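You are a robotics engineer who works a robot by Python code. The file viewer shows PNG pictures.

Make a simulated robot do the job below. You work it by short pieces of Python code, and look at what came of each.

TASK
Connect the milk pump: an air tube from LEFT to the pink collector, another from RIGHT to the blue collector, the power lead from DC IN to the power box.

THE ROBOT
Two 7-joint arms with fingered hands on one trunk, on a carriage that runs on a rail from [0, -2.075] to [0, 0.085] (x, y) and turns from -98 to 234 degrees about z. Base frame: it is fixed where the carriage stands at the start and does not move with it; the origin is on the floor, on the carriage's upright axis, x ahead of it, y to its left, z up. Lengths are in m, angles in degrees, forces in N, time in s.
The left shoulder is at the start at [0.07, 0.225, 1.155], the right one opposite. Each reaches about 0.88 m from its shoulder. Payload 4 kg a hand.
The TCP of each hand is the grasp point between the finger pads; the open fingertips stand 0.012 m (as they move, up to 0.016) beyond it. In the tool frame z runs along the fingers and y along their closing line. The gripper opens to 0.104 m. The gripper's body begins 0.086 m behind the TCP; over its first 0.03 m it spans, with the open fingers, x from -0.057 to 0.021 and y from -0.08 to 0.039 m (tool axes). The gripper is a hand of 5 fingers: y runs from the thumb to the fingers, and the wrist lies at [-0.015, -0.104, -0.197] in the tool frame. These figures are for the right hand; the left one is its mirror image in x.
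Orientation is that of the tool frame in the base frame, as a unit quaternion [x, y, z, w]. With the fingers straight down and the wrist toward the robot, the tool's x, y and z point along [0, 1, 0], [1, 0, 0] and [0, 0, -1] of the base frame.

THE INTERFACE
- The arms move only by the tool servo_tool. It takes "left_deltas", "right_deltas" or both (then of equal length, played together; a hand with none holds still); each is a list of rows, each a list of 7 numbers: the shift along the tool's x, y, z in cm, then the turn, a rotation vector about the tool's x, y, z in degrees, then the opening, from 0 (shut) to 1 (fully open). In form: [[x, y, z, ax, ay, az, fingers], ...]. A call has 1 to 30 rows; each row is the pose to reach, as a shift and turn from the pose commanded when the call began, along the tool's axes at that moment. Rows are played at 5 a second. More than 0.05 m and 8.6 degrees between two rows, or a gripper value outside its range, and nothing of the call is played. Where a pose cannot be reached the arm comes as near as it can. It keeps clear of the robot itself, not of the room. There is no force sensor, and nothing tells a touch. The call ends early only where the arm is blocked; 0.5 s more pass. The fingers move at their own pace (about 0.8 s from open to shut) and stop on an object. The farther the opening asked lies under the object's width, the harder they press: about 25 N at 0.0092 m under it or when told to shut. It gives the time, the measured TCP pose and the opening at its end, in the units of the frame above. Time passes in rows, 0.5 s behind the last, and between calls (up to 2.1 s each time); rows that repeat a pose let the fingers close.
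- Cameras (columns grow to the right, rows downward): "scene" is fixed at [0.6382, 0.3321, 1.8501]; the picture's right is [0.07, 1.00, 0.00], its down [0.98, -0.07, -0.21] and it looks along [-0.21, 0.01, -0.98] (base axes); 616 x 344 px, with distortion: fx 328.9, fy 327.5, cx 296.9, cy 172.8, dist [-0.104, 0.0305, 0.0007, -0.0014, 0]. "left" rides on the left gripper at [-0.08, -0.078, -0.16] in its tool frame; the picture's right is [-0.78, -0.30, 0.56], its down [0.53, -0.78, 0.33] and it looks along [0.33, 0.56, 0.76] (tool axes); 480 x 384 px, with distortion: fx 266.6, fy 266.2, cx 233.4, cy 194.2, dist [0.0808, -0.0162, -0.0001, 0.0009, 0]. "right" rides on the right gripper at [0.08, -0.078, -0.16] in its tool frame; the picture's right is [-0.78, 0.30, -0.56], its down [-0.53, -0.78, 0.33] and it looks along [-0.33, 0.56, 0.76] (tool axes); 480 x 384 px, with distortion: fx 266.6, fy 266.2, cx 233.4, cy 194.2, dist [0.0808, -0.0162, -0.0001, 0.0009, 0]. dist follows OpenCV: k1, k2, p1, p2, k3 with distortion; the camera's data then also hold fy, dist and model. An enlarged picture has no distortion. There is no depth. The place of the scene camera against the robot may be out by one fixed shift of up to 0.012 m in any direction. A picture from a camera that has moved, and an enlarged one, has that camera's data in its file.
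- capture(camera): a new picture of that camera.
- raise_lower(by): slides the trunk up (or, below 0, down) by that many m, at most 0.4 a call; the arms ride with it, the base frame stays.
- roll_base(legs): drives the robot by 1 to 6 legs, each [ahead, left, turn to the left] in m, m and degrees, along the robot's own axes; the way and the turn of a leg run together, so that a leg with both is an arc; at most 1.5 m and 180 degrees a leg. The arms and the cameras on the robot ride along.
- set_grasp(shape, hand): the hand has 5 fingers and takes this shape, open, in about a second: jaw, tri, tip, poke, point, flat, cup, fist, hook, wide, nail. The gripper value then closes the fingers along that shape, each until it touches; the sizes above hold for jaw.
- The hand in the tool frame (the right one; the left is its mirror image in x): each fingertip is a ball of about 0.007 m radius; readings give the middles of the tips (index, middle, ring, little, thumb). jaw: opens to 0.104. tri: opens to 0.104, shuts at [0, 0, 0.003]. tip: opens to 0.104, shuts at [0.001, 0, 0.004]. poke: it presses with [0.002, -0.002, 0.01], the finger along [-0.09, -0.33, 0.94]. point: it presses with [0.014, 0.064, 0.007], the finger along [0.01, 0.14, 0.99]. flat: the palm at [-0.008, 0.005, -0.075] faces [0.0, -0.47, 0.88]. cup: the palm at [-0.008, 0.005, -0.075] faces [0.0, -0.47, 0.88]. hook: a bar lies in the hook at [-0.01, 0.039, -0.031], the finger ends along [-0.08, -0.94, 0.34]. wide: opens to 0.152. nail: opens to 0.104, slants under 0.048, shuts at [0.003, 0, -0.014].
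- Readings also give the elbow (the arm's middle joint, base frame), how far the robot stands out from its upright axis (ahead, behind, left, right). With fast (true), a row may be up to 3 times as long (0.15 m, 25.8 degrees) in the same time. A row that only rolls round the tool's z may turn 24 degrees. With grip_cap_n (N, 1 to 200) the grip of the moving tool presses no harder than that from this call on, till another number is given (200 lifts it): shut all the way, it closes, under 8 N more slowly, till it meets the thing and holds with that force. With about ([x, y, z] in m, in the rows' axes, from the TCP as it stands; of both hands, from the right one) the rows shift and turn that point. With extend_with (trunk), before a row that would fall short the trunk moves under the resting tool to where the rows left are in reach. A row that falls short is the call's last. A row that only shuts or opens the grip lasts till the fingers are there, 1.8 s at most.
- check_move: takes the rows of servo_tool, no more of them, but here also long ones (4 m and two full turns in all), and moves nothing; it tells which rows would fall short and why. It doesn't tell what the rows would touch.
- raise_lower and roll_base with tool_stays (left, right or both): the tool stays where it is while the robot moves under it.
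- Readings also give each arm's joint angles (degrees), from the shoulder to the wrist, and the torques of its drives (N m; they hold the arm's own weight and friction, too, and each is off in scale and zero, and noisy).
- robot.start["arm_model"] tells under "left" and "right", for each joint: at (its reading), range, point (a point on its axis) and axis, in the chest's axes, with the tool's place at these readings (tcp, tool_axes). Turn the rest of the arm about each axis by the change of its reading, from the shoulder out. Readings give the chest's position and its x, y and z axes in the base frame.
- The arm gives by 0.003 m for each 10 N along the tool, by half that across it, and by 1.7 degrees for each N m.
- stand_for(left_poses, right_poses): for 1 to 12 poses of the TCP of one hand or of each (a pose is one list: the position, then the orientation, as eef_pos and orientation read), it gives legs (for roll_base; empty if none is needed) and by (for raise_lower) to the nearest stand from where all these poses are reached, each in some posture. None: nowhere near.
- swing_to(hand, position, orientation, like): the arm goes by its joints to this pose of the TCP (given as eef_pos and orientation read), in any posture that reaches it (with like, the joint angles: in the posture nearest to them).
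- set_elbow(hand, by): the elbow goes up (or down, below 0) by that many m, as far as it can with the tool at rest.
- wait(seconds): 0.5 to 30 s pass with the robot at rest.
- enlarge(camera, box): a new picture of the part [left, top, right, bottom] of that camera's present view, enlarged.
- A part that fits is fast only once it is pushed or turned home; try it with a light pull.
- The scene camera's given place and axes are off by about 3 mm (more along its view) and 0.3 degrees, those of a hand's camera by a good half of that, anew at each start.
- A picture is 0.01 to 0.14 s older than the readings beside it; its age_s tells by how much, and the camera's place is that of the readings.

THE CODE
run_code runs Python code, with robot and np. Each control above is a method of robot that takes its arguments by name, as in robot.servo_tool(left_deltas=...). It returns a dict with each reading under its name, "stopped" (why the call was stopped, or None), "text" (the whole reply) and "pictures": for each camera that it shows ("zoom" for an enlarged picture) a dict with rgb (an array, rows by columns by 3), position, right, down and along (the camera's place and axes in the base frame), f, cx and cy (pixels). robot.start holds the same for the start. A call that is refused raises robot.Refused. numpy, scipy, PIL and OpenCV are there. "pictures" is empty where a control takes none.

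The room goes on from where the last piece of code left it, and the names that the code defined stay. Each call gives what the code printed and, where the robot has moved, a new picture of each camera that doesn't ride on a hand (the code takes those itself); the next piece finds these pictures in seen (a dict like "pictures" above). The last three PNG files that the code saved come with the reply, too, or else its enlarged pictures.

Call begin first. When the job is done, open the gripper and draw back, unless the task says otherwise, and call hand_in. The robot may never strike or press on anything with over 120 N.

Request:
begin()

```text
The code runs in /workdir/runs/start0.
clock: 0.0
left_eef_pos: [0.3677, 0.4306, 1.1429]
left_orientation: [0.708, 0.706, 0.0, 0.001]
left_width: 0.1036
left_shape: jaw
left_fingertips: [[-0.0063, 0.0577, 0.0027], [0.0111, 0.0594, 0.0038], [0.0274, 0.0599, -0.0006], [0.0426, 0.0578, -0.0198], [-0.0005, -0.0591, 0.0019]]
left_joint angles: [-25.6, 80.9, 71.5, 123.8, 91.3, -99.5, 25.4]
left_joint torques: [6.19, 18.2, 5.52, -1.27, -0.3, 0.89, -0.05]
left_elbow: [0.0582, 0.5653, 1.1166]
right_eef_pos: [0.4443, 0.073, 1.1897]
right_orientation: [0.707, 0.707, -0.001, -0.001]
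right_width: 0.1039
right_shape: jaw
right_fingertips: [[0.0056, 0.0579, 0.0032], [-0.0112, 0.059, 0.0041], [-0.0283, 0.059, -0.0001], [-0.0432, 0.057, -0.0185], [0.0002, -0.0586, 0.0022]]
right_joint angles: [117.7, 8.1, -76.3, 99.9, -97.1, 103.6, -90.2]
right_joint torques: [13.62, 2.4, 3.3, -3.63, -0.83, -0.08, -0.03]
right_elbow: [0.3671, -0.2552, 1.319]
trunk travel left (down, up): [-0.65, 0.29]
robot x, y, heading: [0.0004, -0.0001, 0.0]
stands out: [0.521, 0.228, 0.63, 2.295]
chest position: [-0.0002, -0.0015, 1.1558]
chest axes: [[1.0, 0.0, 0.0], [0.0, 1.0, 0.0], [0.0, 0.0, 1.0]]
at 0 s; pictures: scene
```

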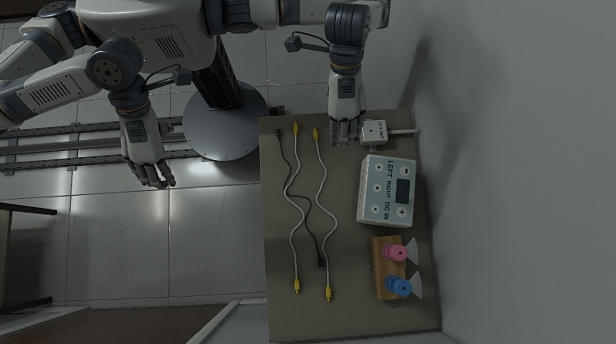

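```python
from PIL import Image
import json
print({k:(v if k not in('pictures','text') else '...') for k,v in robot.start.items()})
def save(p,name,scale=1):
    im=Image.fromarray(p['rgb'])
    if scale!=1: im=im.resize((int(im.width*scale),int(im.height*scale)),Image.LANCZOS)
    im.save(name)
r=robot.enlarge(camera='scene',box=[250,100,450,344])
z=r['pictures']['zoom']; print({k:(v if k!='rgb' else v.shape) for k,v in z.items()})
save(z,'a.png')
r=robot.capture(camera='left'); z=r['pictures']['left'];print({k:(v if k!='rgb' else v.shape) for k,v in z.items()}); save(z,'b.png',2)
r=robot.capture(camera='right'); save(r['pictures']['right'],'c.png',2)
```

```text
{'stopped': None, 'text': '...', 'clock': 0.0, 'left_eef_pos': [0.3677, 0.4306, 1.1429], 'left_orientation': [0.708, 0.706, 0.0, 0.001], 'left_width': 0.1036, 'left_shape': 'jaw', 'left_fingertips': [[-0.0063, 0.0577, 0.0027], [0.0111, 0.0594, 0.0038], [0.0274, 0.0599, -0.0006], [0.0426, 0.0578, -0.0198], [-0.0005, -0.0591, 0.0019]], 'left_joint angles': [-25.6, 80.9, 71.5, 123.8, 91.3, -99.5, 25.4], 'left_joint torques': [6.19, 18.2, 5.52, -1.27, -0.3, 0.89, -0.05], 'left_elbow': [0.0582, 0.5653, 1.1166], 'right_eef_pos': [0.4443, 0.073, 1.1897], 'right_orientation': [0.707, 0.707, -0.001, -0.001], 'right_width': 0.1039, 'right_shape': 'jaw', 'right_fingertips': [[0.0056, 0.0579, 0.0032], [-0.0112, 0.059, 0.0041], [-0.0283, 0.059, -0.0001], [-0.0432, 0.057, -0.0185], [0.0002, -0.0586, 0.0022]], 'right_joint angles': [117.7, 8.1, -76.3, 99.9, -97.1, 103.6, -90.2], 'right_joint torques': [13.62, 2.4, 3.3, -3.63, -0.83, -0.08, -0.03], 'right_elbow': [0.3671, -0.2552, 1.319], 'trunk travel left (down, up)': [-0.65, 0.29], 'robot x, y, heading': [0.0004, -0.0001, 0.0], 'stands out': [0.521, 0.228, 0.63, 2.295], 'chest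 position': [-0.0002, -0.0015, 1.1558], 'chest axes': [[1.0, 0.0, 0.0], [0.0, 1.0, 0.0], [0.0, 0.0, 1.0]], 'pictures': '...', 'arm_model': {'left': {'at': [-25.58, 80.86, 71.48, 123.82, 91.3, -99.47, 25.43], 'range': [[-66.0, 170.0], [-23.0, 147.0], [-147.0, 147.0], [2.0, 144.0], [-164.0, 164.0], [-115.0, 115.0], [-172.0, 172.0]], 'point': [[0.07, 0.155, 0.0], [0.07, 0.225, 0.0], [0.063, 0.3257, -0.0146], [0.0605, 0.5637, -0.0346], [0.1297, 0.5383, 0.0393], [0.2629, 0.446, 0.1845], [0.296, 0.4459, 0.1405]], 'axis': [[0.0, -1.0, 0.0], [0.902, 0.0, -0.4317], [0.0686, -0.9873, 0.1433], [0.7199, -0.0505, -0.6923], [-0.612, 0.4244, -0.6673], [-0.3438, -0.9027, -0.2588], [-0.6018, 0.0003, 0.7986]], 'slides': [False, False, False, False, False, False, False], 'tcp': [0.3673, 0.4309, -0.0128], 'tool_axes': [[0.0009, 1.0, 0.0004], [1.0, -0.0009, 0.0], [0.0, 0.0004, -1.0]]}, 'right': {'at': [117.7, 8.12, -76.35, 99.9, -97.11, 103.61, -90.15], 'range': [[-66.0, 170.0], [-23.0, 147.0], [-147.0, 147.0], [2.0, 144.0], [-164.0, 164.0], [-115.0, 115.0], [-172.0, 172.0]], 'point': [[0.07, -0.155, 0.0], [0.07, -0.225, 0.0], [0.1594, -0.2394, 0.0469], [0.3682, -0.2538, 0.1619], [0.3713, -0.1538, 0.1914], [0.3411, 0.0577, 0.2326], [0.3741, 0.0577, 0.1887]], 'axis': [[0.0, -1.0, 0.0], [0.4649, 0.0, -0.8854], [0.8765, -0.1413, 0.4602], [-0.4813, -0.2337, 0.8449], [-0.1389, 0.972, 0.1897], [-0.7992, 0.003, -0.601], [0.601, -0.0002, -0.7992]], 'slides': [False, False, False, False, False, False, False], 'tcp': [0.4453, 0.0727, 0.0353], 'tool_axes': [[0.0004, 1.0, 0.0001], [1.0, -0.0004, -0.001], [-0.001, 0.0001, -1.0]]}}}
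{'position': array([0.6382, 0.3321, 1.8501]), 'right': array([0.0686, 0.9976, 0.    ]), 'down': array([ 0.9761, -0.0671, -0.2069]), 'along': array([-0.2064,  0.0142, -0.9784]), 'f': 445.6, 'cx': 231.4, 'cy': 102.0, 'age_s': 0.053, 'rgb': (346, 616, 3)}
{'position': array([0.29  , 0.3498, 1.3026]), 'right': array([-0.2959, -0.7771, -0.5555]), 'down': array([-0.7763,  0.5345, -0.3341]), 'along': array([ 0.5566,  0.3324, -0.7614]), 'f': 266.6, 'cx': 233.4, 'cy': 194.2, 'fy': 266.2, 'dist': array([ 0.0808, -0.0162, -0.0001,  0.0009,  0.    ]), 'model': 'radial', 'age_s': 0.054, 'rgb': (384, 480, 3)}
at 0 s; pictures: a.png, b.png, c.png
```

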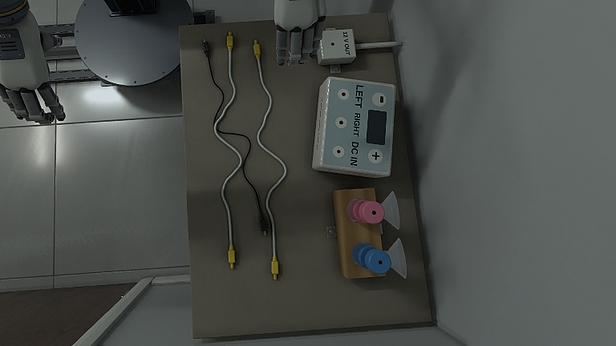

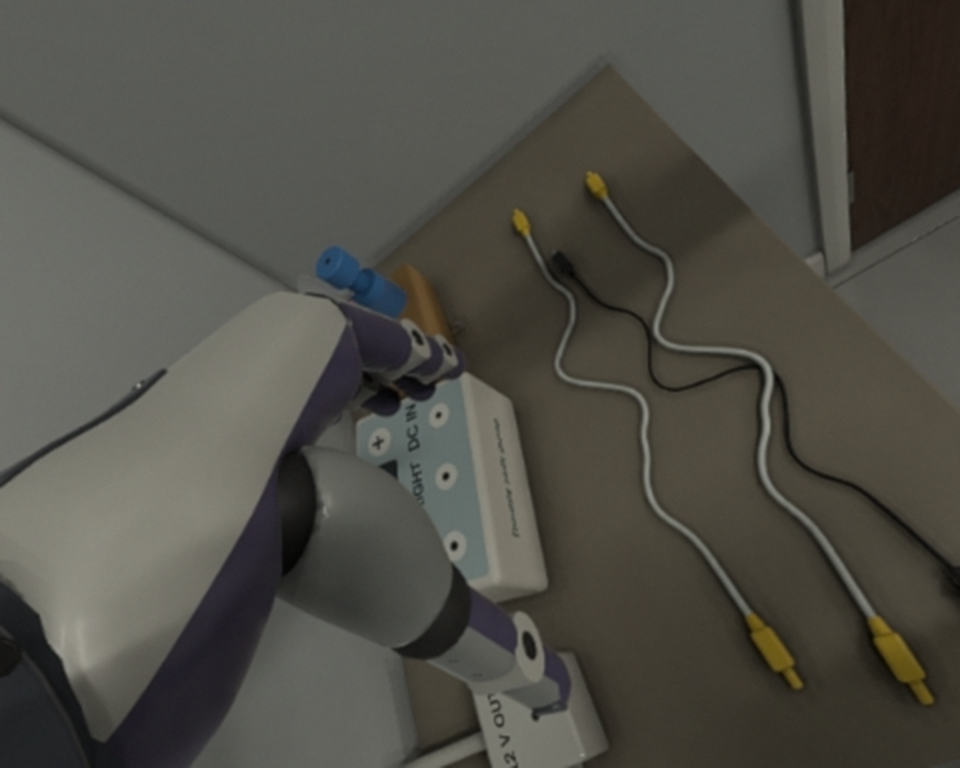

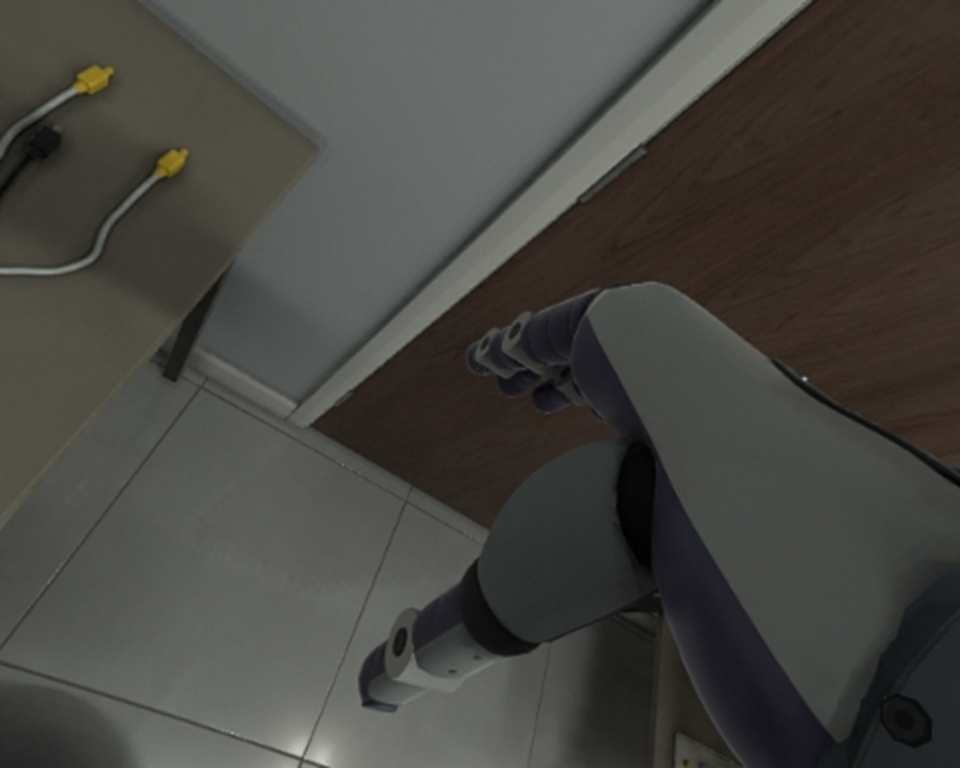

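```python
def zoom(cam,box,name,scale=1):
    r=robot.enlarge(camera=cam,box=box); z=r['pictures']['zoom']; save(z,name,scale); return z
z1=zoom('scene',[345,105,435,235],'a.png',2); print(z1['rgb'].shape)
z2=zoom('scene',[350,230,440,310],'b.png',2)
z3=zoom('scene',[260,110,340,190],'c.png',2)
```

```text
(346, 616, 3)
at 0 s; pictures: a.png, b.png, c.png
```

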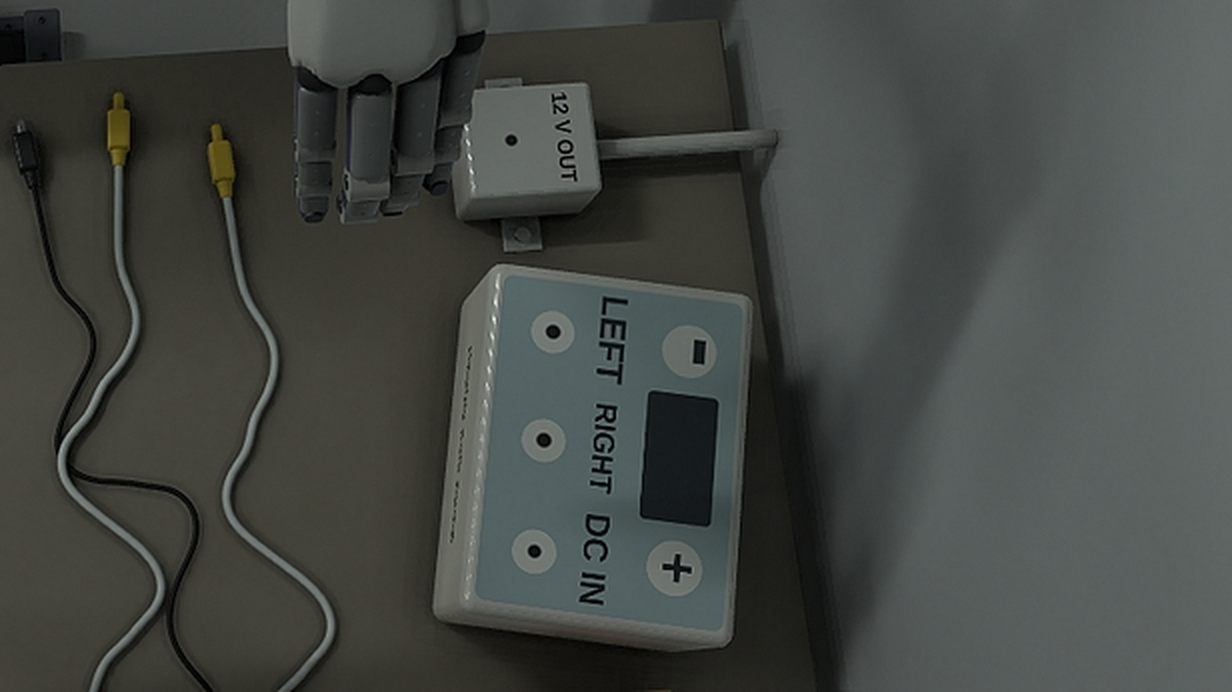

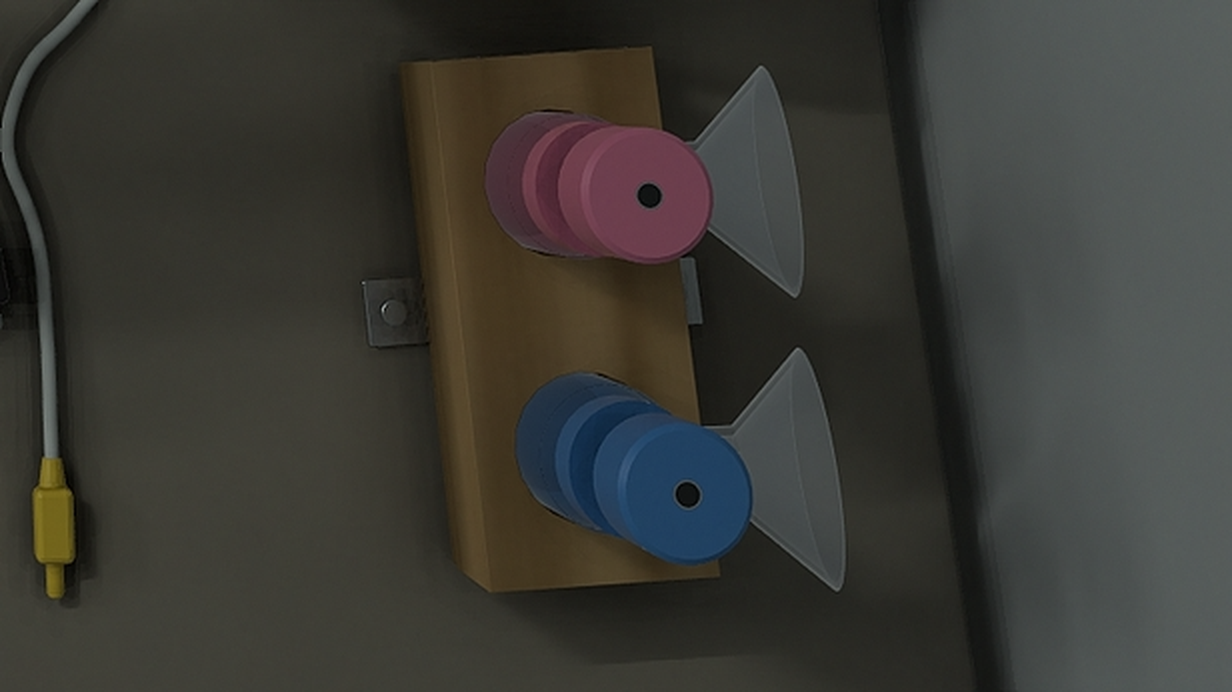

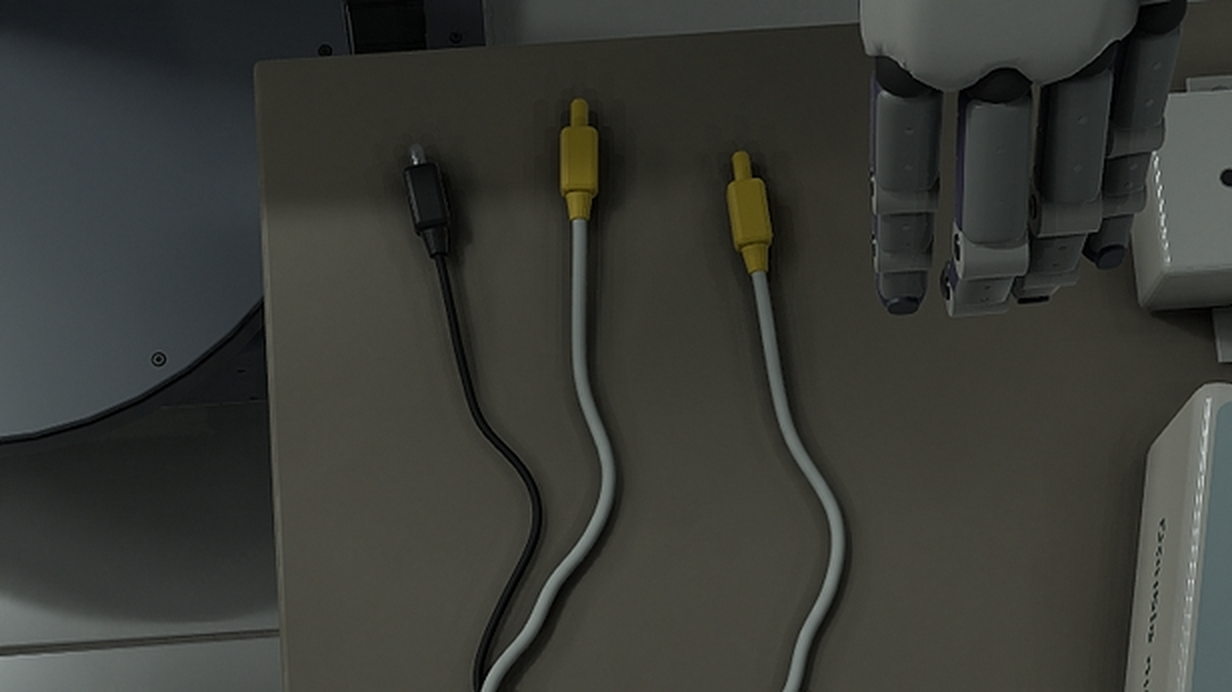

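```python
import cv2
from scipy.spatial.transform import Rotation as Rot
np.set_printoptions(precision=4,suppress=True,linewidth=150)
def ray(p,u,v):
    if 'dist' in p and p['dist'] is not None:
        K=np.array([[p['f'],0,p['cx']],[0,p.get('fy',p['f']),p['cy']],[0,0,1.]])
        x,y=cv2.undistortPoints(np.array([[[u,v]]],float),K,np.array(p['dist'],float))[0,0]
    else:
        x=(u-p['cx'])/p['f']; y=(v-p['cy'])/p['f']
    d=x*np.array(p['right'])+y*np.array(p['down'])+np.array(p['along'])
    return np.array(p['position'],float),d/np.linalg.norm(d)
def proj(p,X):
    d=np.array(X,float)-np.array(p['position'])
    c=np.array([d@p['right'],d@p['down'],d@p['along']])
    if 'dist' in p and p['dist'] is not None:
        K=np.array([[p['f'],0,p['cx']],[0,p.get('fy',p['f']),p['cy']],[0,0,1.]])
        return cv2.projectPoints(c.reshape(1,3),np.zeros(3),np.zeros(3),K,np.array(p['dist'],float))[0].ravel()
    return np.array([p['cx']+p['f']*c[0]/c[2],p['cy']+p['f']*c[1]/c[2]])
def onz(p,u,v,z):
    o,d=ray(p,u,v); return o+d*(z-o[2])/d[2]
def tri(rays):
    A=np.zeros((3,3));b=np.zeros(3)
    for o,d in rays:
        M=np.eye(3)-np.outer(d,d);A+=M;b+=M@o
    X=np.linalg.solve(A,b)
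    return X,np.array([np.linalg.norm((np.eye(3)-np.outer(d,d))@(X-o)) for o,d in rays])
def U(u,s=2): return (u+0.5)/s-0.5
z4=zoom('left',[350,280,480,380],'a.png',2)
z5=zoom('left',[160,170,290,384],'b.png',2)
z6=zoom('left',[140,70,330,170],'c.png',2)
for z in (z1,z2,z3,z4,z5,z6): print(z['f'],z['cx'],z['cy'],z['rgb'].shape)
```

```text
852.3 62.1 180.8 (346, 616, 3)
1338.6 -103.6 -235.4 (346, 616, 3)
1412.1 294.2 272.3 (346, 616, 3)
1055.1 -441.2 -321.4 (384, 480, 3)
492.3 255.3 44.6 (384, 480, 3)
680.5 236.1 378.7 (384, 480, 3)
at 0 s; pictures: a.png, b.png, c.png
```

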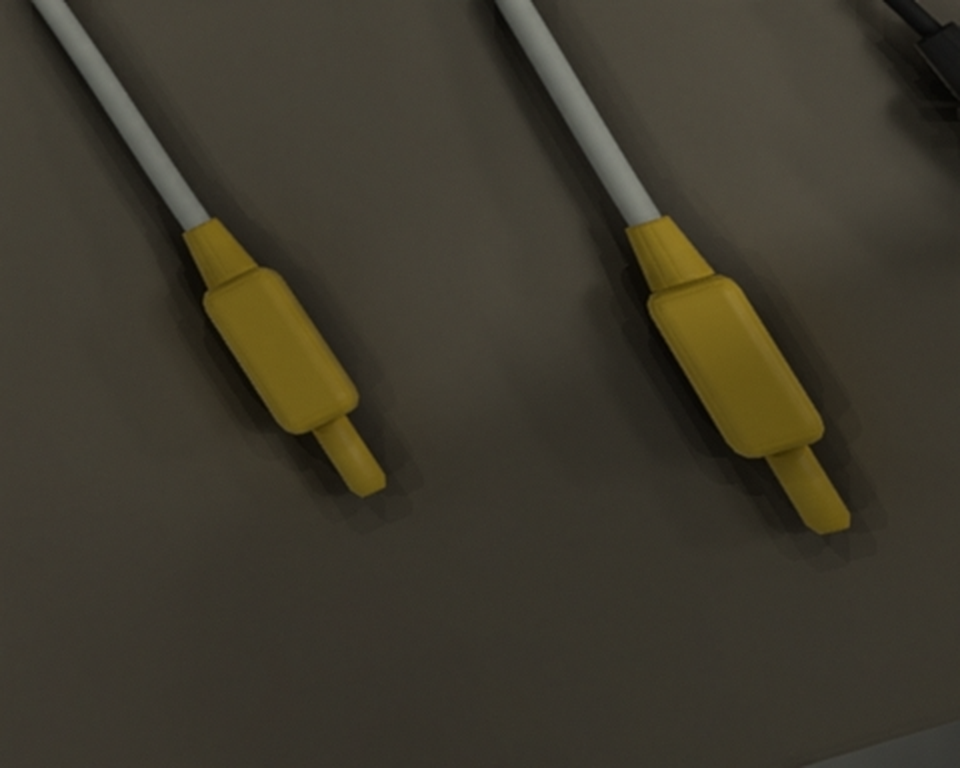

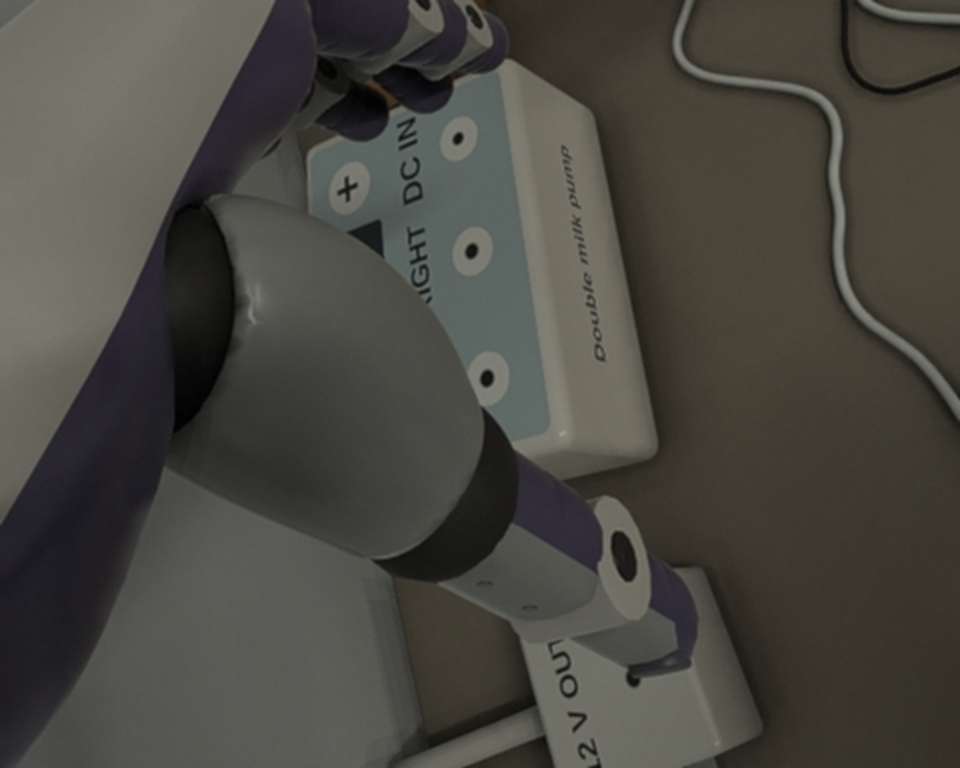

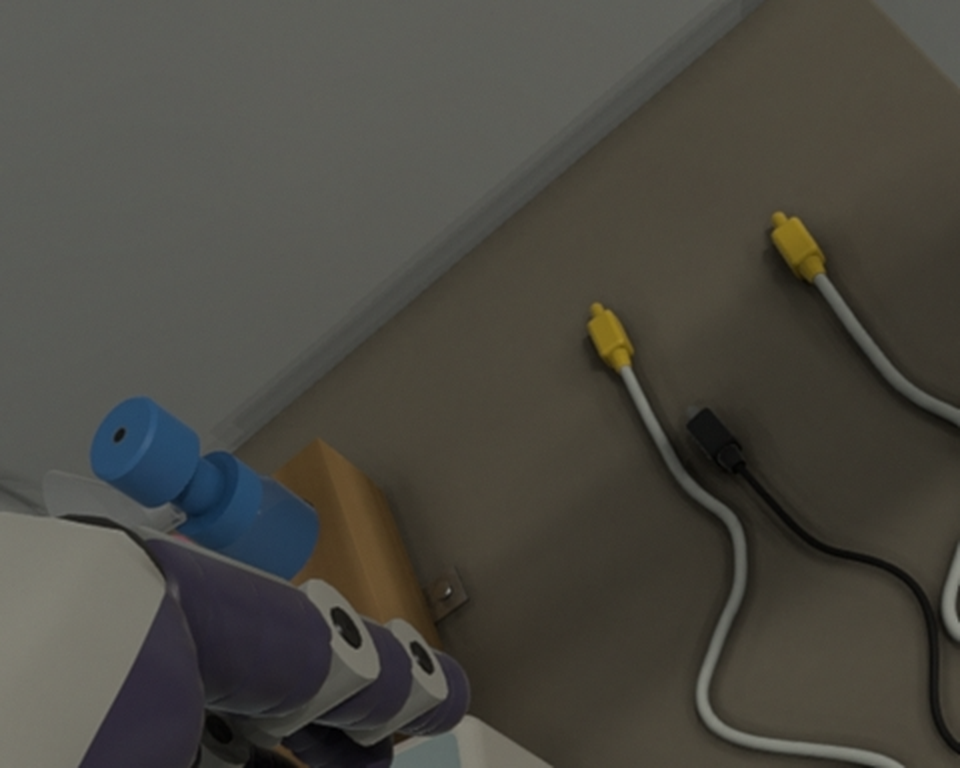

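```python
def T(*obs):
    X,e=tri([ray(p,U(u),U(v)) for p,u,v in obs]); return X,e
print('LEFT',T((z1,553,331),(z5,487,378)))
print('RIGHT',T((z1,544,440),(z5,471,251)))
print('DC',T((z1,534,551),(z5,458,138)))
print('box',T((z1,511,140),(z5,633,679)))
print('blue',T((z2,687,494),(z6,119,435)))
print('A near tip',T((z3,739,153),(z4,373,489)))
print('A near boot',T((z3,758,271),(z4,201,226)))
print('B near tip',T((z3,580,100),(z4,836,527)))
print('B near boot',T((z3,579,218),(z4,647,222)))
print('A far tip',T((z2,56,596),(z6,596,305)))
print('A far boot',T((z2,52,459),(z6,624,367)))
print('screw',T((z2,393,311),(z6,446,592)))
```

```text
LEFT (array([0.4419, 0.5837, 0.9184]), array([0.003, 0.003]))
RIGHT (array([0.5028, 0.5712, 0.9189]), array([0.0029, 0.0029]))
DC (array([0.5633, 0.5581, 0.9196]), array([0.003, 0.003]))
box (array([0.3119, 0.5867, 0.8686]), array([0.0027, 0.0027]))
blue (array([0.7775, 0.5957, 0.9821]), array([0.0027, 0.0027]))
A near tip (array([0.2764, 0.4109, 0.833 ]), array([0.0032, 0.0032]))
A near boot (array([0.3235, 0.4141, 0.833 ]), array([0.0034, 0.0034]))
B near tip (array([0.2523, 0.3518, 0.8384]), array([0.0034, 0.0034]))
B near boot (array([0.2989, 0.3487, 0.8379]), array([0.003, 0.003]))
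A far tip (array([0.8198, 0.4102, 0.8318]), array([0.0038, 0.0038]))
A far boot (array([0.7731, 0.4132, 0.8322]), array([0.0035, 0.0035]))
screw (array([0.7315, 0.5435, 0.8255]), array([0.0037, 0.0037]))
at 0 s; pictures: none, as the robot has not moved
```

```python
S={}
def upd(r):
    global S
    S.update({k:v for k,v in r.items() if k not in('pictures','text')}); 
    if r.get('stopped'): print('STOPPED',r['stopped'])
    return r
upd(robot.start)
def grip(h,g,n=1,**kw):
    return upd(robot.servo_tool(**{h+'_deltas':[[0,0,0,0,0,0,g]]*n},**kw))
ims=[]
for sh in ['tri','tip','nail']:
    r=upd(robot.set_grasp(shape=sh,hand='right')); print(sh,r['right_width'],r['right_fingertips'])
    for g in (0.3,0.13):
        r=grip('right',g); print(g,r['right_width'],r['right_fingertips'],list(r['pictures']))
    a=robot.capture(camera='right')['pictures']['right']['rgb']
    b=robot.enlarge(camera='scene',box=[100,90,200,200])['pictures']['zoom']['rgb']
    im=np.zeros((384,480+616,3),np.uint8); im[:,:480]=a; im[:346,480:]=b
    ims.append(im)
Image.fromarray(np.vstack(ims)).save('a.png')
print(r['text'])
```

```text
tri 0.102 [[0.0084, 0.0571, 0.003], [-0.0089, 0.0592, 0.0035], [-0.0246, -0.008, -0.0502], [-0.0359, -0.0099, -0.0559], [0.0002, -0.0586, 0.0022]]
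0.3 0.0325 [[0.0087, 0.0224, 0.0039], [-0.0085, 0.0217, 0.0026], [-0.0249, -0.007, -0.055], [-0.0373, -0.0081, -0.0617], [-0.0002, -0.023, 0.003]] []
0.13 0.0138 [[0.0077, 0.0135, 0.0046], [-0.0092, 0.013, 0.0034], [-0.0243, -0.0075, -0.0556], [-0.0358, -0.0082, -0.0618], [-0.0005, -0.014, 0.0037]] []
tip 0.0927 [[0.0007, 0.0598, 0.0012], [-0.0086, -0.0037, -0.0463], [-0.0243, -0.0075, -0.0556], [-0.0358, -0.0082, -0.0618], [0.0003, -0.0597, 0.0019]]
0.3 0.0296 [[0.0, 0.0217, 0.004], [-0.0091, -0.0025, -0.0476], [-0.0243, -0.0075, -0.0556], [-0.0358, -0.0082, -0.0618], [0.0003, -0.0227, 0.0028]] []
0.13 0.0112 [[0.0018, 0.0109, 0.004], [-0.0083, -0.0037, -0.0475], [-0.0243, -0.0075, -0.0556], [-0.037, -0.0073, -0.0624], [0.0, -0.0118, 0.0016]] []
nail 0.0971 [[-0.0012, 0.0577, 0.0034], [-0.0095, -0.0033, -0.0474], [-0.0243, -0.0075, -0.0556], [-0.0377, -0.0083, -0.062], [-0.0001, -0.0579, 0.002]]
0.3 0.03 [[0.002, 0.0216, -0.0128], [-0.0094, -0.0037, -0.0476], [-0.0246, -0.0063, -0.0559], [-0.0377, -0.0083, -0.062], [0.0021, -0.0232, -0.0153]] []
0.13 0.0149 [[0.0032, 0.0141, -0.013], [-0.0092, -0.0034, -0.0474], [-0.0246, -0.0063, -0.0559], [-0.0377, -0.0083, -0.062], [0.0035, -0.0149, -0.0146]] []
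clock: 12.1
left_eef_pos: [0.3676, 0.4306, 1.1429]
left_orientation: [0.708, 0.706, 0.0, 0.001]
left_width: 0.1036
left_shape: jaw
left_fingertips: [[-0.0063, 0.0577, 0.0027], [0.0111, 0.0594, 0.0038], [0.0274, 0.0599, -0.0006], [0.0426, 0.0578, -0.0198], [-0.0005, -0.0591, 0.0019]]
left_joint angles: [-25.6, 80.9, 71.5, 123.8, 91.3, -99.5, 25.4]
left_joint torques: [6.13, 18.2, 5.48, -1.17, -0.27, 0.88, -0.03]
left_elbow: [0.0579, 0.566, 1.1196]
right_eef_pos: [0.4442, 0.073, 1.1897]
right_orientation: [0.707, 0.707, -0.001, -0.001]
right_width: 0.0149
right_shape: nail
right_fingertips: [[0.0032, 0.0141, -0.013], [-0.0092, -0.0034, -0.0474], [-0.0246, -0.0063, -0.0559], [-0.0377, -0.0083, -0.062], [0.0035, -0.0149, -0.0146]]
right_joint angles: [117.7, 8.1, -76.3, 99.9, -97.1, 103.6, -90.2]
right_joint torques: [13.09, 2.04, 3.23, -3.49, -0.78, -0.04, -0.05]
right_elbow: [0.3671, -0.2552, 1.319]
right joints allow a turn about the tool's z of: [70.0, -70.0]
trunk travel left (down, up): [-0.65, 0.29]
robot x, y, heading: [0.0004, -0.0001, 0.0]
stands out: [0.503, 0.228, 0.63, 2.295]
chest position: [-0.0002, -0.0015, 1.1558]
chest axes: [[1.0, 0.0, 0.0], [0.0, 1.0, 0.0], [0.0, 0.0, 1.0]]
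at 12 s; pictures: scene, a.png
```

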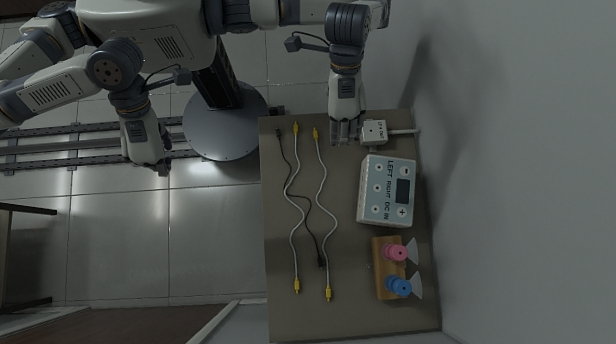

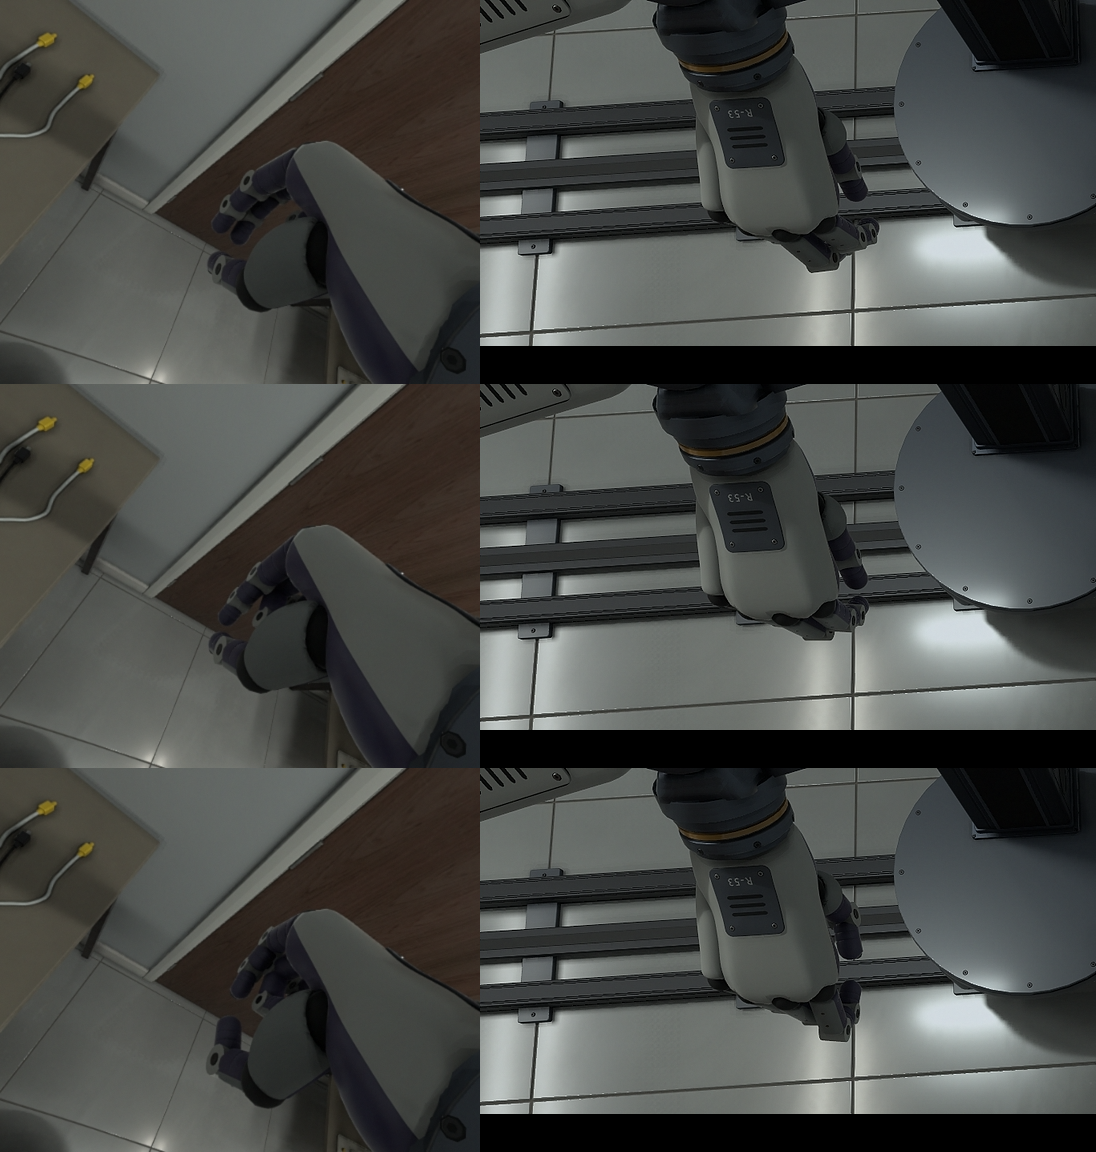

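```python
sc=robot.start['pictures']['scene']
for uv in [(258,117),(411,109),(442,331),(269,342),(297,285),(322,262),(278,132),(329,294)]: print(uv,onz(sc,*uv,0.825))
AM=robot.start['arm_model']
def fk_chest(h,q):
    m=AM[h]; R=np.eye(3); t=np.zeros(3); pts=[]; axs=[]
    for i in range(7):
        p=R@np.array(m['point'][i])+t; a=R@np.array(m['axis'][i]); a/=np.linalg.norm(a)
        pts.append(p); axs.append(a)
        Ri=Rot.from_rotvec(a*np.radians(q[i]-m['at'][i])).as_matrix()
        R=Ri@R; t=Ri@(t-p)+p
    return R@np.array(m['tcp'])+t, R@np.array(m['tool_axes']).T, np.array(pts), np.array(axs)
def chest(st=None):
    if st is None: return np.array(S['chest position']),np.array(S['chest axes']).T
    y,hd,z=st
    return np.array([0,y,z]),Rot.from_euler('z',hd,degrees=True).as_matrix()
def fk(h,q,st=None):
    c,C=chest(st); p,R,pts,axs=fk_chest(h,q)
    return C@p+c,C@R,pts@C.T+c,axs@C.T
for h in('left','right'):
    p,R,pts,axs=fk(h,S[h+'_joint angles']); print(p,S[h+'_eef_pos']); print(pts); print(R.T@(pts[5]-p),R.T@(pts[6]-p),R.T@axs[6])
    print(fk_chest(h,[0]*7))
```

```text
(258, 117) [0.2234 0.2313 0.825 ]
(411, 109) [0.2272 0.7477 0.825 ]
(442, 331) [0.9387 0.7494 0.825 ]
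(269, 342) [0.926  0.2304 0.825 ]
(297, 285) [0.7669 0.3237 0.825 ]
(322, 262) [0.7044 0.404  0.825 ]
(278, 132) [0.2807 0.2946 0.825 ]
(329, 294) [0.8002 0.4176 0.825 ]
[0.3671 0.4295 1.1431] [0.3676, 0.4306, 1.1429]
[[0.0698 0.1535 1.1558]
 [0.0698 0.2235 1.1558]
 [0.0628 0.3242 1.1413]
 [0.0604 0.5622 1.1214]
 [0.1296 0.5368 1.1953]
 [0.2628 0.4444 1.3405]
 [0.2959 0.4444 1.2965]]
[ 0.0151 -0.1044 -0.1973] [ 0.015  -0.0713 -0.1533] [ 0.0001 -0.6018 -0.7986]
(array([ 0.0347,  0.2099, -0.8805]), array([[-0.    ,  0.7987, -0.6017],
       [ 1.    , -0.    , -0.0001],
       [-0.0001, -0.6017, -0.7987]]), array([[ 0.07  ,  0.155 ,  0.    ],
       [ 0.07  ,  0.225 ,  0.    ],
       [ 0.07  ,  0.225 , -0.102 ],
       [ 0.09  ,  0.225 , -0.34  ],
       [ 0.07  ,  0.225 , -0.4425],
       [ 0.07  ,  0.2251, -0.66  ],
       [ 0.07  ,  0.225 , -0.7151]]), array([[ 0.    , -1.    ,  0.    ],
       [ 1.    ,  0.    ,  0.0001],
       [-0.0001,  0.    ,  1.    ],
       [-0.0001, -1.    ,  0.0001],
       [-0.0001,  0.0001,  1.    ],
       [-0.    , -1.    ,  0.0001],
       [-0.0002,  0.0001,  1.    ]]))
[0.4448 0.0715 1.1913] [0.4442, 0.073, 1.1897]
[[ 0.0698 -0.1565  1.1558]
 [ 0.0698 -0.2265  1.1558]
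 [ 0.1592 -0.2409  1.2027]
 [ 0.368  -0.2552  1.3177]
 [ 0.371  -0.1552  1.3473]
 [ 0.3407  0.0563  1.3886]
 [ 0.3737  0.0563  1.3447]]
[-0.015  -0.1044 -0.1972] [-0.015  -0.0713 -0.1533] [-0.      0.6018  0.7986]
(array([ 0.0346, -0.2102, -0.8802]), array([[ 0.    ,  0.7985, -0.6019],
       [ 1.    , -0.0001, -0.0001],
       [-0.0001, -0.6019, -0.7985]]), array([[ 0.07  , -0.155 ,  0.    ],
       [ 0.07  , -0.225 ,  0.    ],
       [ 0.07  , -0.225 , -0.102 ],
       [ 0.09  , -0.225 , -0.3399],
       [ 0.0699, -0.2251, -0.4423],
       [ 0.07  , -0.2252, -0.6599],
       [ 0.0699, -0.2252, -0.7148]]), array([[ 0.    , -1.    ,  0.    ],
       [-1.    ,  0.    , -0.    ],
       [ 0.    , -0.0001, -1.    ],
       [-0.0001, -1.    ,  0.0001],
       [-0.0001, -0.    , -1.    ],
       [-0.    , -1.    ,  0.0001],
       [-0.0002, -0.0001, -1.    ]]))
at 12 s; pictures: none, as the robot has not moved
```

```python
src=r'''
from scipy.spatial.transform import Slerp
from scipy.optimize import least_squares
def unit(v):
    v=np.array(v,float); return v/np.linalg.norm(v)
def pose(h):
    return np.array(S[h+'_eef_pos'],float),Rot.from_quat(S[h+'_orientation']).as_matrix()
CMD={}; G={'left':1.0,'right':0.13}
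def resync(h=None):
    for k in ([h] if h else ['left','right']): CMD[k]=pose(k)
def rows_for(h,way,g=None,ds=0.02,da=6.0,start=None):
    p0,R0=start if start is not None else CMD[h]
    out=[];pa,Ra=p0,R0
    for (p,R) in way:
        p=np.array(p,float); R=Ra if R is None else R
        rv=Rot.from_matrix(R@Ra.T).as_rotvec()
        n=max(1,int(np.ceil(max(np.linalg.norm(p-pa)/ds,np.degrees(np.linalg.norm(rv))/da)-1e-9)))
        for i in range(1,n+1):
            out.append((pa+(p-pa)*i/n,Rot.from_rotvec(rv*i/n).as_matrix()@Ra))
        pa,Ra=p,R
    return out
def to_rows(start,ps,g):
    p0,R0=start
    return [list(map(float,list(R0.T@(p-p0)*100)+list(Rot.from_matrix(R0.T@R).as_rotvec(degrees=True))+[g])) for p,R in ps]
def path(h,way,g=None,ds=0.02,da=6.0,quiet=False,**kw):
    if g is not None: G[h]=g
    ps=rows_for(h,way,ds=ds,da=da)
    while ps:
        ch,ps=ps[:30],ps[30:]
        r=upd(robot.servo_tool(**{h+'_deltas':to_rows(CMD[h],ch,G[h])},**kw))
        CMD[h]=ch[-1]
        p,R=pose(h); e=p-CMD[h][0]; ea=np.degrees(Rot.from_matrix(R@CMD[h][1].T).magnitude())
        if r['stopped'] or np.linalg.norm(e)>0.012 or ea>5:
            print('!! short',e,ea); print(r['text']); resync(h); return False
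    if not quiet: print(h,'at',p,'err mm',np.round(e*1000,1),'deg',round(ea,2),'w',S[h+'_width'],'q',S[h+'_joint angles'])
    return True
def move(h,p,R=None,**kw): return path(h,[(p,R)],**kw)
def rel(h,d,**kw): return move(h,CMD[h][0]+np.array(d,float),**kw)
def chk(h,way,**kw):
    ps=rows_for(h,way,ds=0.08,da=15)
    r=robot.check_move(**{h+'_deltas':to_rows(CMD[h],ps[:30],G[h])}); print(r['text']); return r
def setg(h,g,n=1,**kw):
    G[h]=g; r=grip(h,g,n,**kw); print(h,'width',S[h+'_width'],[S[h+'_fingertips'][i] for i in (0,4)]); return r
LO=np.array(AM['left']['range'])[:,0]; HI=np.array(AM['left']['range'])[:,1]
def ik(h,p,R,q0,st=None,it=60,stay=False):
    q=np.array(q0,float); mid=(LO+HI)/2
    for k in range(it):
        pp,RR,pts,axs=fk(h,q,st)
        e=np.r_[p-pp,0.3*Rot.from_matrix(R@RR.T).as_rotvec()]
        if np.linalg.norm(e)<2e-4: break
        J=np.vstack([np.cross(axs,pp-pts).T,0.3*axs.T])
        dq=J.T@np.linalg.solve(J@J.T+1e-4*np.eye(6),e)
        m=np.abs(dq).max()
        if m>0.35: dq*=0.35/m
        q=np.clip(q+np.degrees(dq),LO+1,HI-1)
    return q,np.linalg.norm(e)
def CAMT(h):
    s=1 if h=='right' else -1
    return np.array([0.08*s,-0.078,-0.16])
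def camR(h):
    p=robot.capture(camera=h)['pictures'][h]; _,R=pose(h)
    M=R.T@np.array([p['right'],p['down'],p['along']]).T
    return Rot.from_matrix(M).as_matrix()
BOX=[((0.22,0.22,0),(0.94,0.75,0.826)),((0.40,0.53,0),(0.62,0.70,0.92)),((0.275,0.55,0),(0.35,0.63,0.87)),((0.65,0.56,0),(0.82,0.69,0.99))]
def clear_pts(P,r):
    P=np.atleast_2d(P); d=np.minimum(0.745-P[:,1],0.935-P[:,0])
    for lo,hi in BOX:
        v=np.maximum(np.maximum(np.array(lo)-P,P-np.array(hi)),0); d=np.minimum(d,np.linalg.norm(v,axis=1))
    return (d-r).min()
def clearance(h,q,st=None):
    p,R,pts,_=fk(h,q,st)
    seg=lambda a,b:np.linspace(a,b,6)
    c=min(clear_pts(seg(pts[1],pts[3]),0.065),clear_pts(seg(pts[3],pts[5]),0.055),clear_pts(pts[6],0.045),clear_pts(p+R@CAMT(h),0.025))
    cc,C=chest(st); A=(np.vstack([seg(pts[3],pts[5]),seg(pts[5],p),[p+R@CAMT(h)]])-cc)@C
    v=np.maximum(np.maximum(np.array([-0.15,-0.15,-1])-A,A-np.array([0.14,0.15,0.35])),0)
    return c,np.linalg.norm(v,axis=1).min()-0.055
rng=np.random.default_rng(0)
def iks(h,p,R,st=None,n=16):
    out=[]
    for k in range(n):
        q0=rng.uniform(LO+15,HI-15); q0[:4]=[rng.uniform(-20,90),rng.uniform(10,90),rng.uniform(-80,80),rng.uniform(40,120)]
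        q,e=ik(h,np.array(p,float),R,q0,st)
        if e<1e-3:
            c,b=clearance(h,q,st); m=np.minimum(q-LO,HI-q).min()
            out.append((min(m,c*600,b*600,abs(q[5])+5),q,c,b))
    out.sort(key=lambda t:-t[0]); return out
def graspR(h,a,y,th,s=1):
    # plug axis a (to the pin tip), closing line y; a = sin th z + s cos th x_index
    a=unit(a); y=unit(np.array(y,float)-a*np.dot(a,y)); k=s*(1 if h=='right' else -1)
    at=np.array([k*np.cos(np.radians(th)),0,np.sin(np.radians(th))]); yt=np.array([0,1.,0])
    return np.array([a,y,np.cross(a,y)]).T@np.array([at,yt,np.cross(at,yt)])
def az(d): return np.array([np.cos(np.radians(d)),np.sin(np.radians(d)),0])
def lookpose(h,c,t,roll,px=None):
    # camera at c, target t seen at pixel px; roll 0 = the picture's down is world down
    if px is None: px=(310,140) if h=='left' else (160,140)
    f=unit(np.array(t,float)-c); r=unit(np.cross(f,[0,0,1.])); d=np.cross(f,r)
    W=np.array([r,d,f]).T@Rot.from_euler('z',roll,degrees=True).as_matrix()
    fc=unit([(px[0]-233.4)/266.6,(px[1]-194.2)/266.6,1]); rc=unit(np.cross([0,1.,0],fc)); dc=np.cross(fc,rc)
    Rc=W@np.array([rc,dc,fc]); R=Rc@CR[h].T
    return np.array(c,float)-R@CAMT(h),R
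'''
open('lib.py','w').write(src); exec(src)
resync()
CR={h:camR(h) for h in('left','right')}; print(CR)
import time; t0=time.time()
D=np.array([0,0,-1.])
for hd in (0,20,40,60):
  for zc in (1.15,1.3):
    st=(0.08,hd,zc); res=[]
    o=iks('right',[0.30,0.41,0.836],graspR('right',[-1,0,0],[0,1,0],30),st,8); res.append(o[0][0] if o else None)
    for ya in (90,120,150,180):
        o=iks('right',[0.44,0.578,0.935],graspR('right',D,az(ya),30),st,8); res.append(o[0][0] if o else None)
    print(st,[None if x is None else round(x) for x in res])
print(time.time()-t0)
```

```text
{'left': array([[-0.7771,  0.5328,  0.3351],
       [-0.2945, -0.7783,  0.5546],
       [ 0.5563,  0.3323,  0.7617]]), 'right': array([[-0.7757, -0.5345, -0.3355],
       [ 0.2943, -0.7767,  0.5568],
       [-0.5582,  0.3332,  0.7599]])}
(0.08, 0, 1.15) [None, None, None, None, None]
(0.08, 0, 1.3) [None, None, None, None, None]
(0.08, 20, 1.15) [15, None, 4, 15, None]
(0.08, 20, 1.3) [22, None, 6, 8, None]
(0.08, 40, 1.15) [40, 19, 36, 39, 36]
(0.08, 40, 1.3) [9, 13, 33, 23, 21]
(0.08, 60, 1.15) [24, 27, 34, 38, 51]
(0.08, 60, 1.3) [42, 32, 45, 25, 51]
19.04616689682007
at 12 s; pictures: none, as the robot has not moved
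```

```python
P={'LEFT':np.array([0.442,0.581,0.918]),'RIGHT':np.array([0.503,0.568,0.918]),'DC':np.array([0.563,0.555,0.918]),'box':np.array([0.312,0.584,0.868]),'blue':np.array([0.7775,0.593,0.981]),'pink':np.array([0.682,0.593,0.981])}
def camat(h,p,R):
    Rc=R@CR[h]; return dict(position=p+R@CAMT(h),right=Rc[:,0],down=Rc[:,1],along=Rc[:,2],f=266.6,fy=266.2,cx=233.4,cy=194.2,dist=np.array([0.0808,-0.0162,-0.0001,0.0009,0]))
def downR(yaw): 
    y=az(yaw); z=D; return np.array([np.cross(y,z),y,z]).T
for p,yaw in [((0.36,0.48,1.08),45),((0.50,0.48,1.10),45),((0.60,0.50,1.12),45),((0.33,0.60,1.1),10),((0.5,0.62,1.12),10),((0.45,0.40,1.05),60)]:
    c=camat('left',np.array(p),downR(yaw)); print(p,yaw,{k:np.round(proj(c,v)).astype(int).tolist() for k,v in P.items()})
    q,e=ik('left',np.array(p),downR(yaw),S['left_joint angles']); print('   ',np.round(q),round(e,4),clearance('left',q))
```

```text
(0.36, 0.48, 1.08) 45 {'LEFT': [264, 191], 'RIGHT': [285, 154], 'DC': [306, 117], 'box': [251, 280], 'blue': [314, -42], 'pink': [293, 17]}
    [ -33.   77.   67.  132.   66. -110.   63.] 0.0 (np.float64(0.12059655661479235), np.float64(0.24571398818520251))
(0.5, 0.48, 1.1) 45 {'LEFT': [240, 286], 'RIGHT': [261, 248], 'DC': [282, 211], 'box': [227, 376], 'blue': [288, 55], 'pink': [266, 114]}
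    [-39. 103.  57. 108.  70. -91.  70.] 0.0 (np.float64(0.12831084108531104), np.float64(0.30645361729485154))
(0.6, 0.5, 1.12) 45 {'LEFT': [234, 367], 'RIGHT': [256, 325], 'DC': [278, 285], 'box': [221, 461], 'blue': [283, 125], 'pink': [261, 186]}
    [-46. 119.  55.  83.  76. -79.  63.] 0.0 (np.float64(0.16759339092564912), np.float64(0.31507539514698235))
(0.33, 0.6, 1.1) 10 {'LEFT': [307, 188], 'RIGHT': [303, 150], 'DC': [301, 117], 'box': [348, 288], 'blue': [237, 22], 'pink': [246, 56]}
    [ -24.   67.   76.  106.   77. -104.    0.] 0.0 (np.float64(0.09327502946649818), np.float64(0.3260492027221867))
(0.5, 0.62, 1.12) 10 {'LEFT': [378, 320], 'RIGHT': [366, 261], 'DC': [357, 212], 'box': [445, 472], 'blue': [272, 87], 'pink': [287, 133]}
    [-34.  95.  58.  79.  88. -77.   3.] 0.0 (np.float64(0.07327542358475153), np.float64(0.3570051119988929))
(0.45, 0.4, 1.05) 60 {'LEFT': [205, 202], 'RIGHT': [231, 171], 'DC': [259, 139], 'box': [182, 276], 'blue': [303, -35], 'pink': [263, 31]}
    [ -43.  107.   55.  125.   71. -102.  104.] 0.0 (np.float64(0.13672931084813505), np.float64(0.23756010016627133))
at 12 s; pictures: none, as the robot has not moved
```

```python
upd(robot.set_grasp(shape='tip',hand='left')); setg('left',0.1)
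VIEWS=[]
def zat(cam,X,half=22):
    base=camat(cam,*pose(cam)) if cam!='scene' else sc
    u,v=proj(base,X); W,H=(616,344) if cam=='scene' else (480,384)
    if not(5<u<W-5 and 5<v<H-5): return None
    hw,hh=half*W/H,half
    b=[max(0,u-hw),max(0,v-hh),min(W,u+hw),min(H,v+hh)]
    z=robot.enlarge(camera=cam,box=[int(round(x)) for x in b])['pictures']['zoom']; z['pose']=pose(cam) if cam!='scene' else None; z['cam']=cam
    return z
def cap(cam):
    z=robot.capture(camera=cam)['pictures'][cam]; z['pose']=pose(cam) if cam!='scene' else None; z['cam']=cam; return z
def survey(h,keys=None):
    V={'full':cap(h)}
    for k in (keys or P):
        z=zat(h,P[k],32)
        if z is not None: V[k]=z
    VIEWS.append(V); return V
def grid(ims,name,cols=3,scale=1):
    ims=[i['rgb'] if isinstance(i,dict) else i for i in ims]
    h=max(i.shape[0] for i in ims); w=max(i.shape[1] for i in ims); rows=(len(ims)+cols-1)//cols
    out=np.zeros((rows*h,min(cols,len(ims))*w,3),np.uint8)
    for n,i in enumerate(ims): out[n//cols*h:n//cols*h+i.shape[0],n%cols*w:n%cols*w+i.shape[1]]=i
    im=Image.fromarray(out)
    if scale!=1: im=im.resize((int(im.width*scale),int(im.height*scale)),Image.LANCZOS)
    im.save(name)
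for p,yaw in [((0.35,0.51,1.10),35),((0.33,0.60,1.10),10),((0.50,0.61,1.12),10),((0.62,0.57,1.12),30),((0.50,0.51,1.10),50)]:
    if not move('left',p,downR(yaw)): break
    survey('left')
grid([V['full'] for V in VIEWS],'a.png')
grid([VIEWS[2][k] for k in VIEWS[2] if k!='full'],'b.png')
```

```text
left width 0.0093 [[-0.001, 0.0112, 0.0032], [-0.0007, -0.0131, 0.003]]
left at [0.3489 0.5106 1.0995] err mm [-1.1  0.6 -0.5] deg 0.12 w 0.0102 q [-28.3, 73.0, 70.4, 126.6, 68.8, -109.0, 44.8]
left at [0.3285 0.6012 1.0992] err mm [-1.5  1.2 -0.8] deg 0.16 w 0.0102 q [-26.6, 67.3, 76.9, 106.4, 77.5, -103.6, 0.7]
left at [0.5011 0.6116 1.1185] err mm [ 1.1  1.6 -1.5] deg 0.12 w 0.0102 q [-31.1, 95.1, 54.2, 81.3, 87.9, -76.8, 4.8]
left at [0.6197 0.5702 1.1185] err mm [-0.3  0.2 -1.5] deg 0.3 w 0.0102 q [-48.0, 117.7, 54.1, 68.3, 86.1, -67.3, 34.0]
left at [0.4996 0.5123 1.1   ] err mm [-0.4  2.3  0. ] deg 0.43 w 0.0102 q [-31.9, 102.8, 48.3, 104.9, 68.9, -90.6, 70.8]
at 24 s; pictures: scene, a.png, b.png
```

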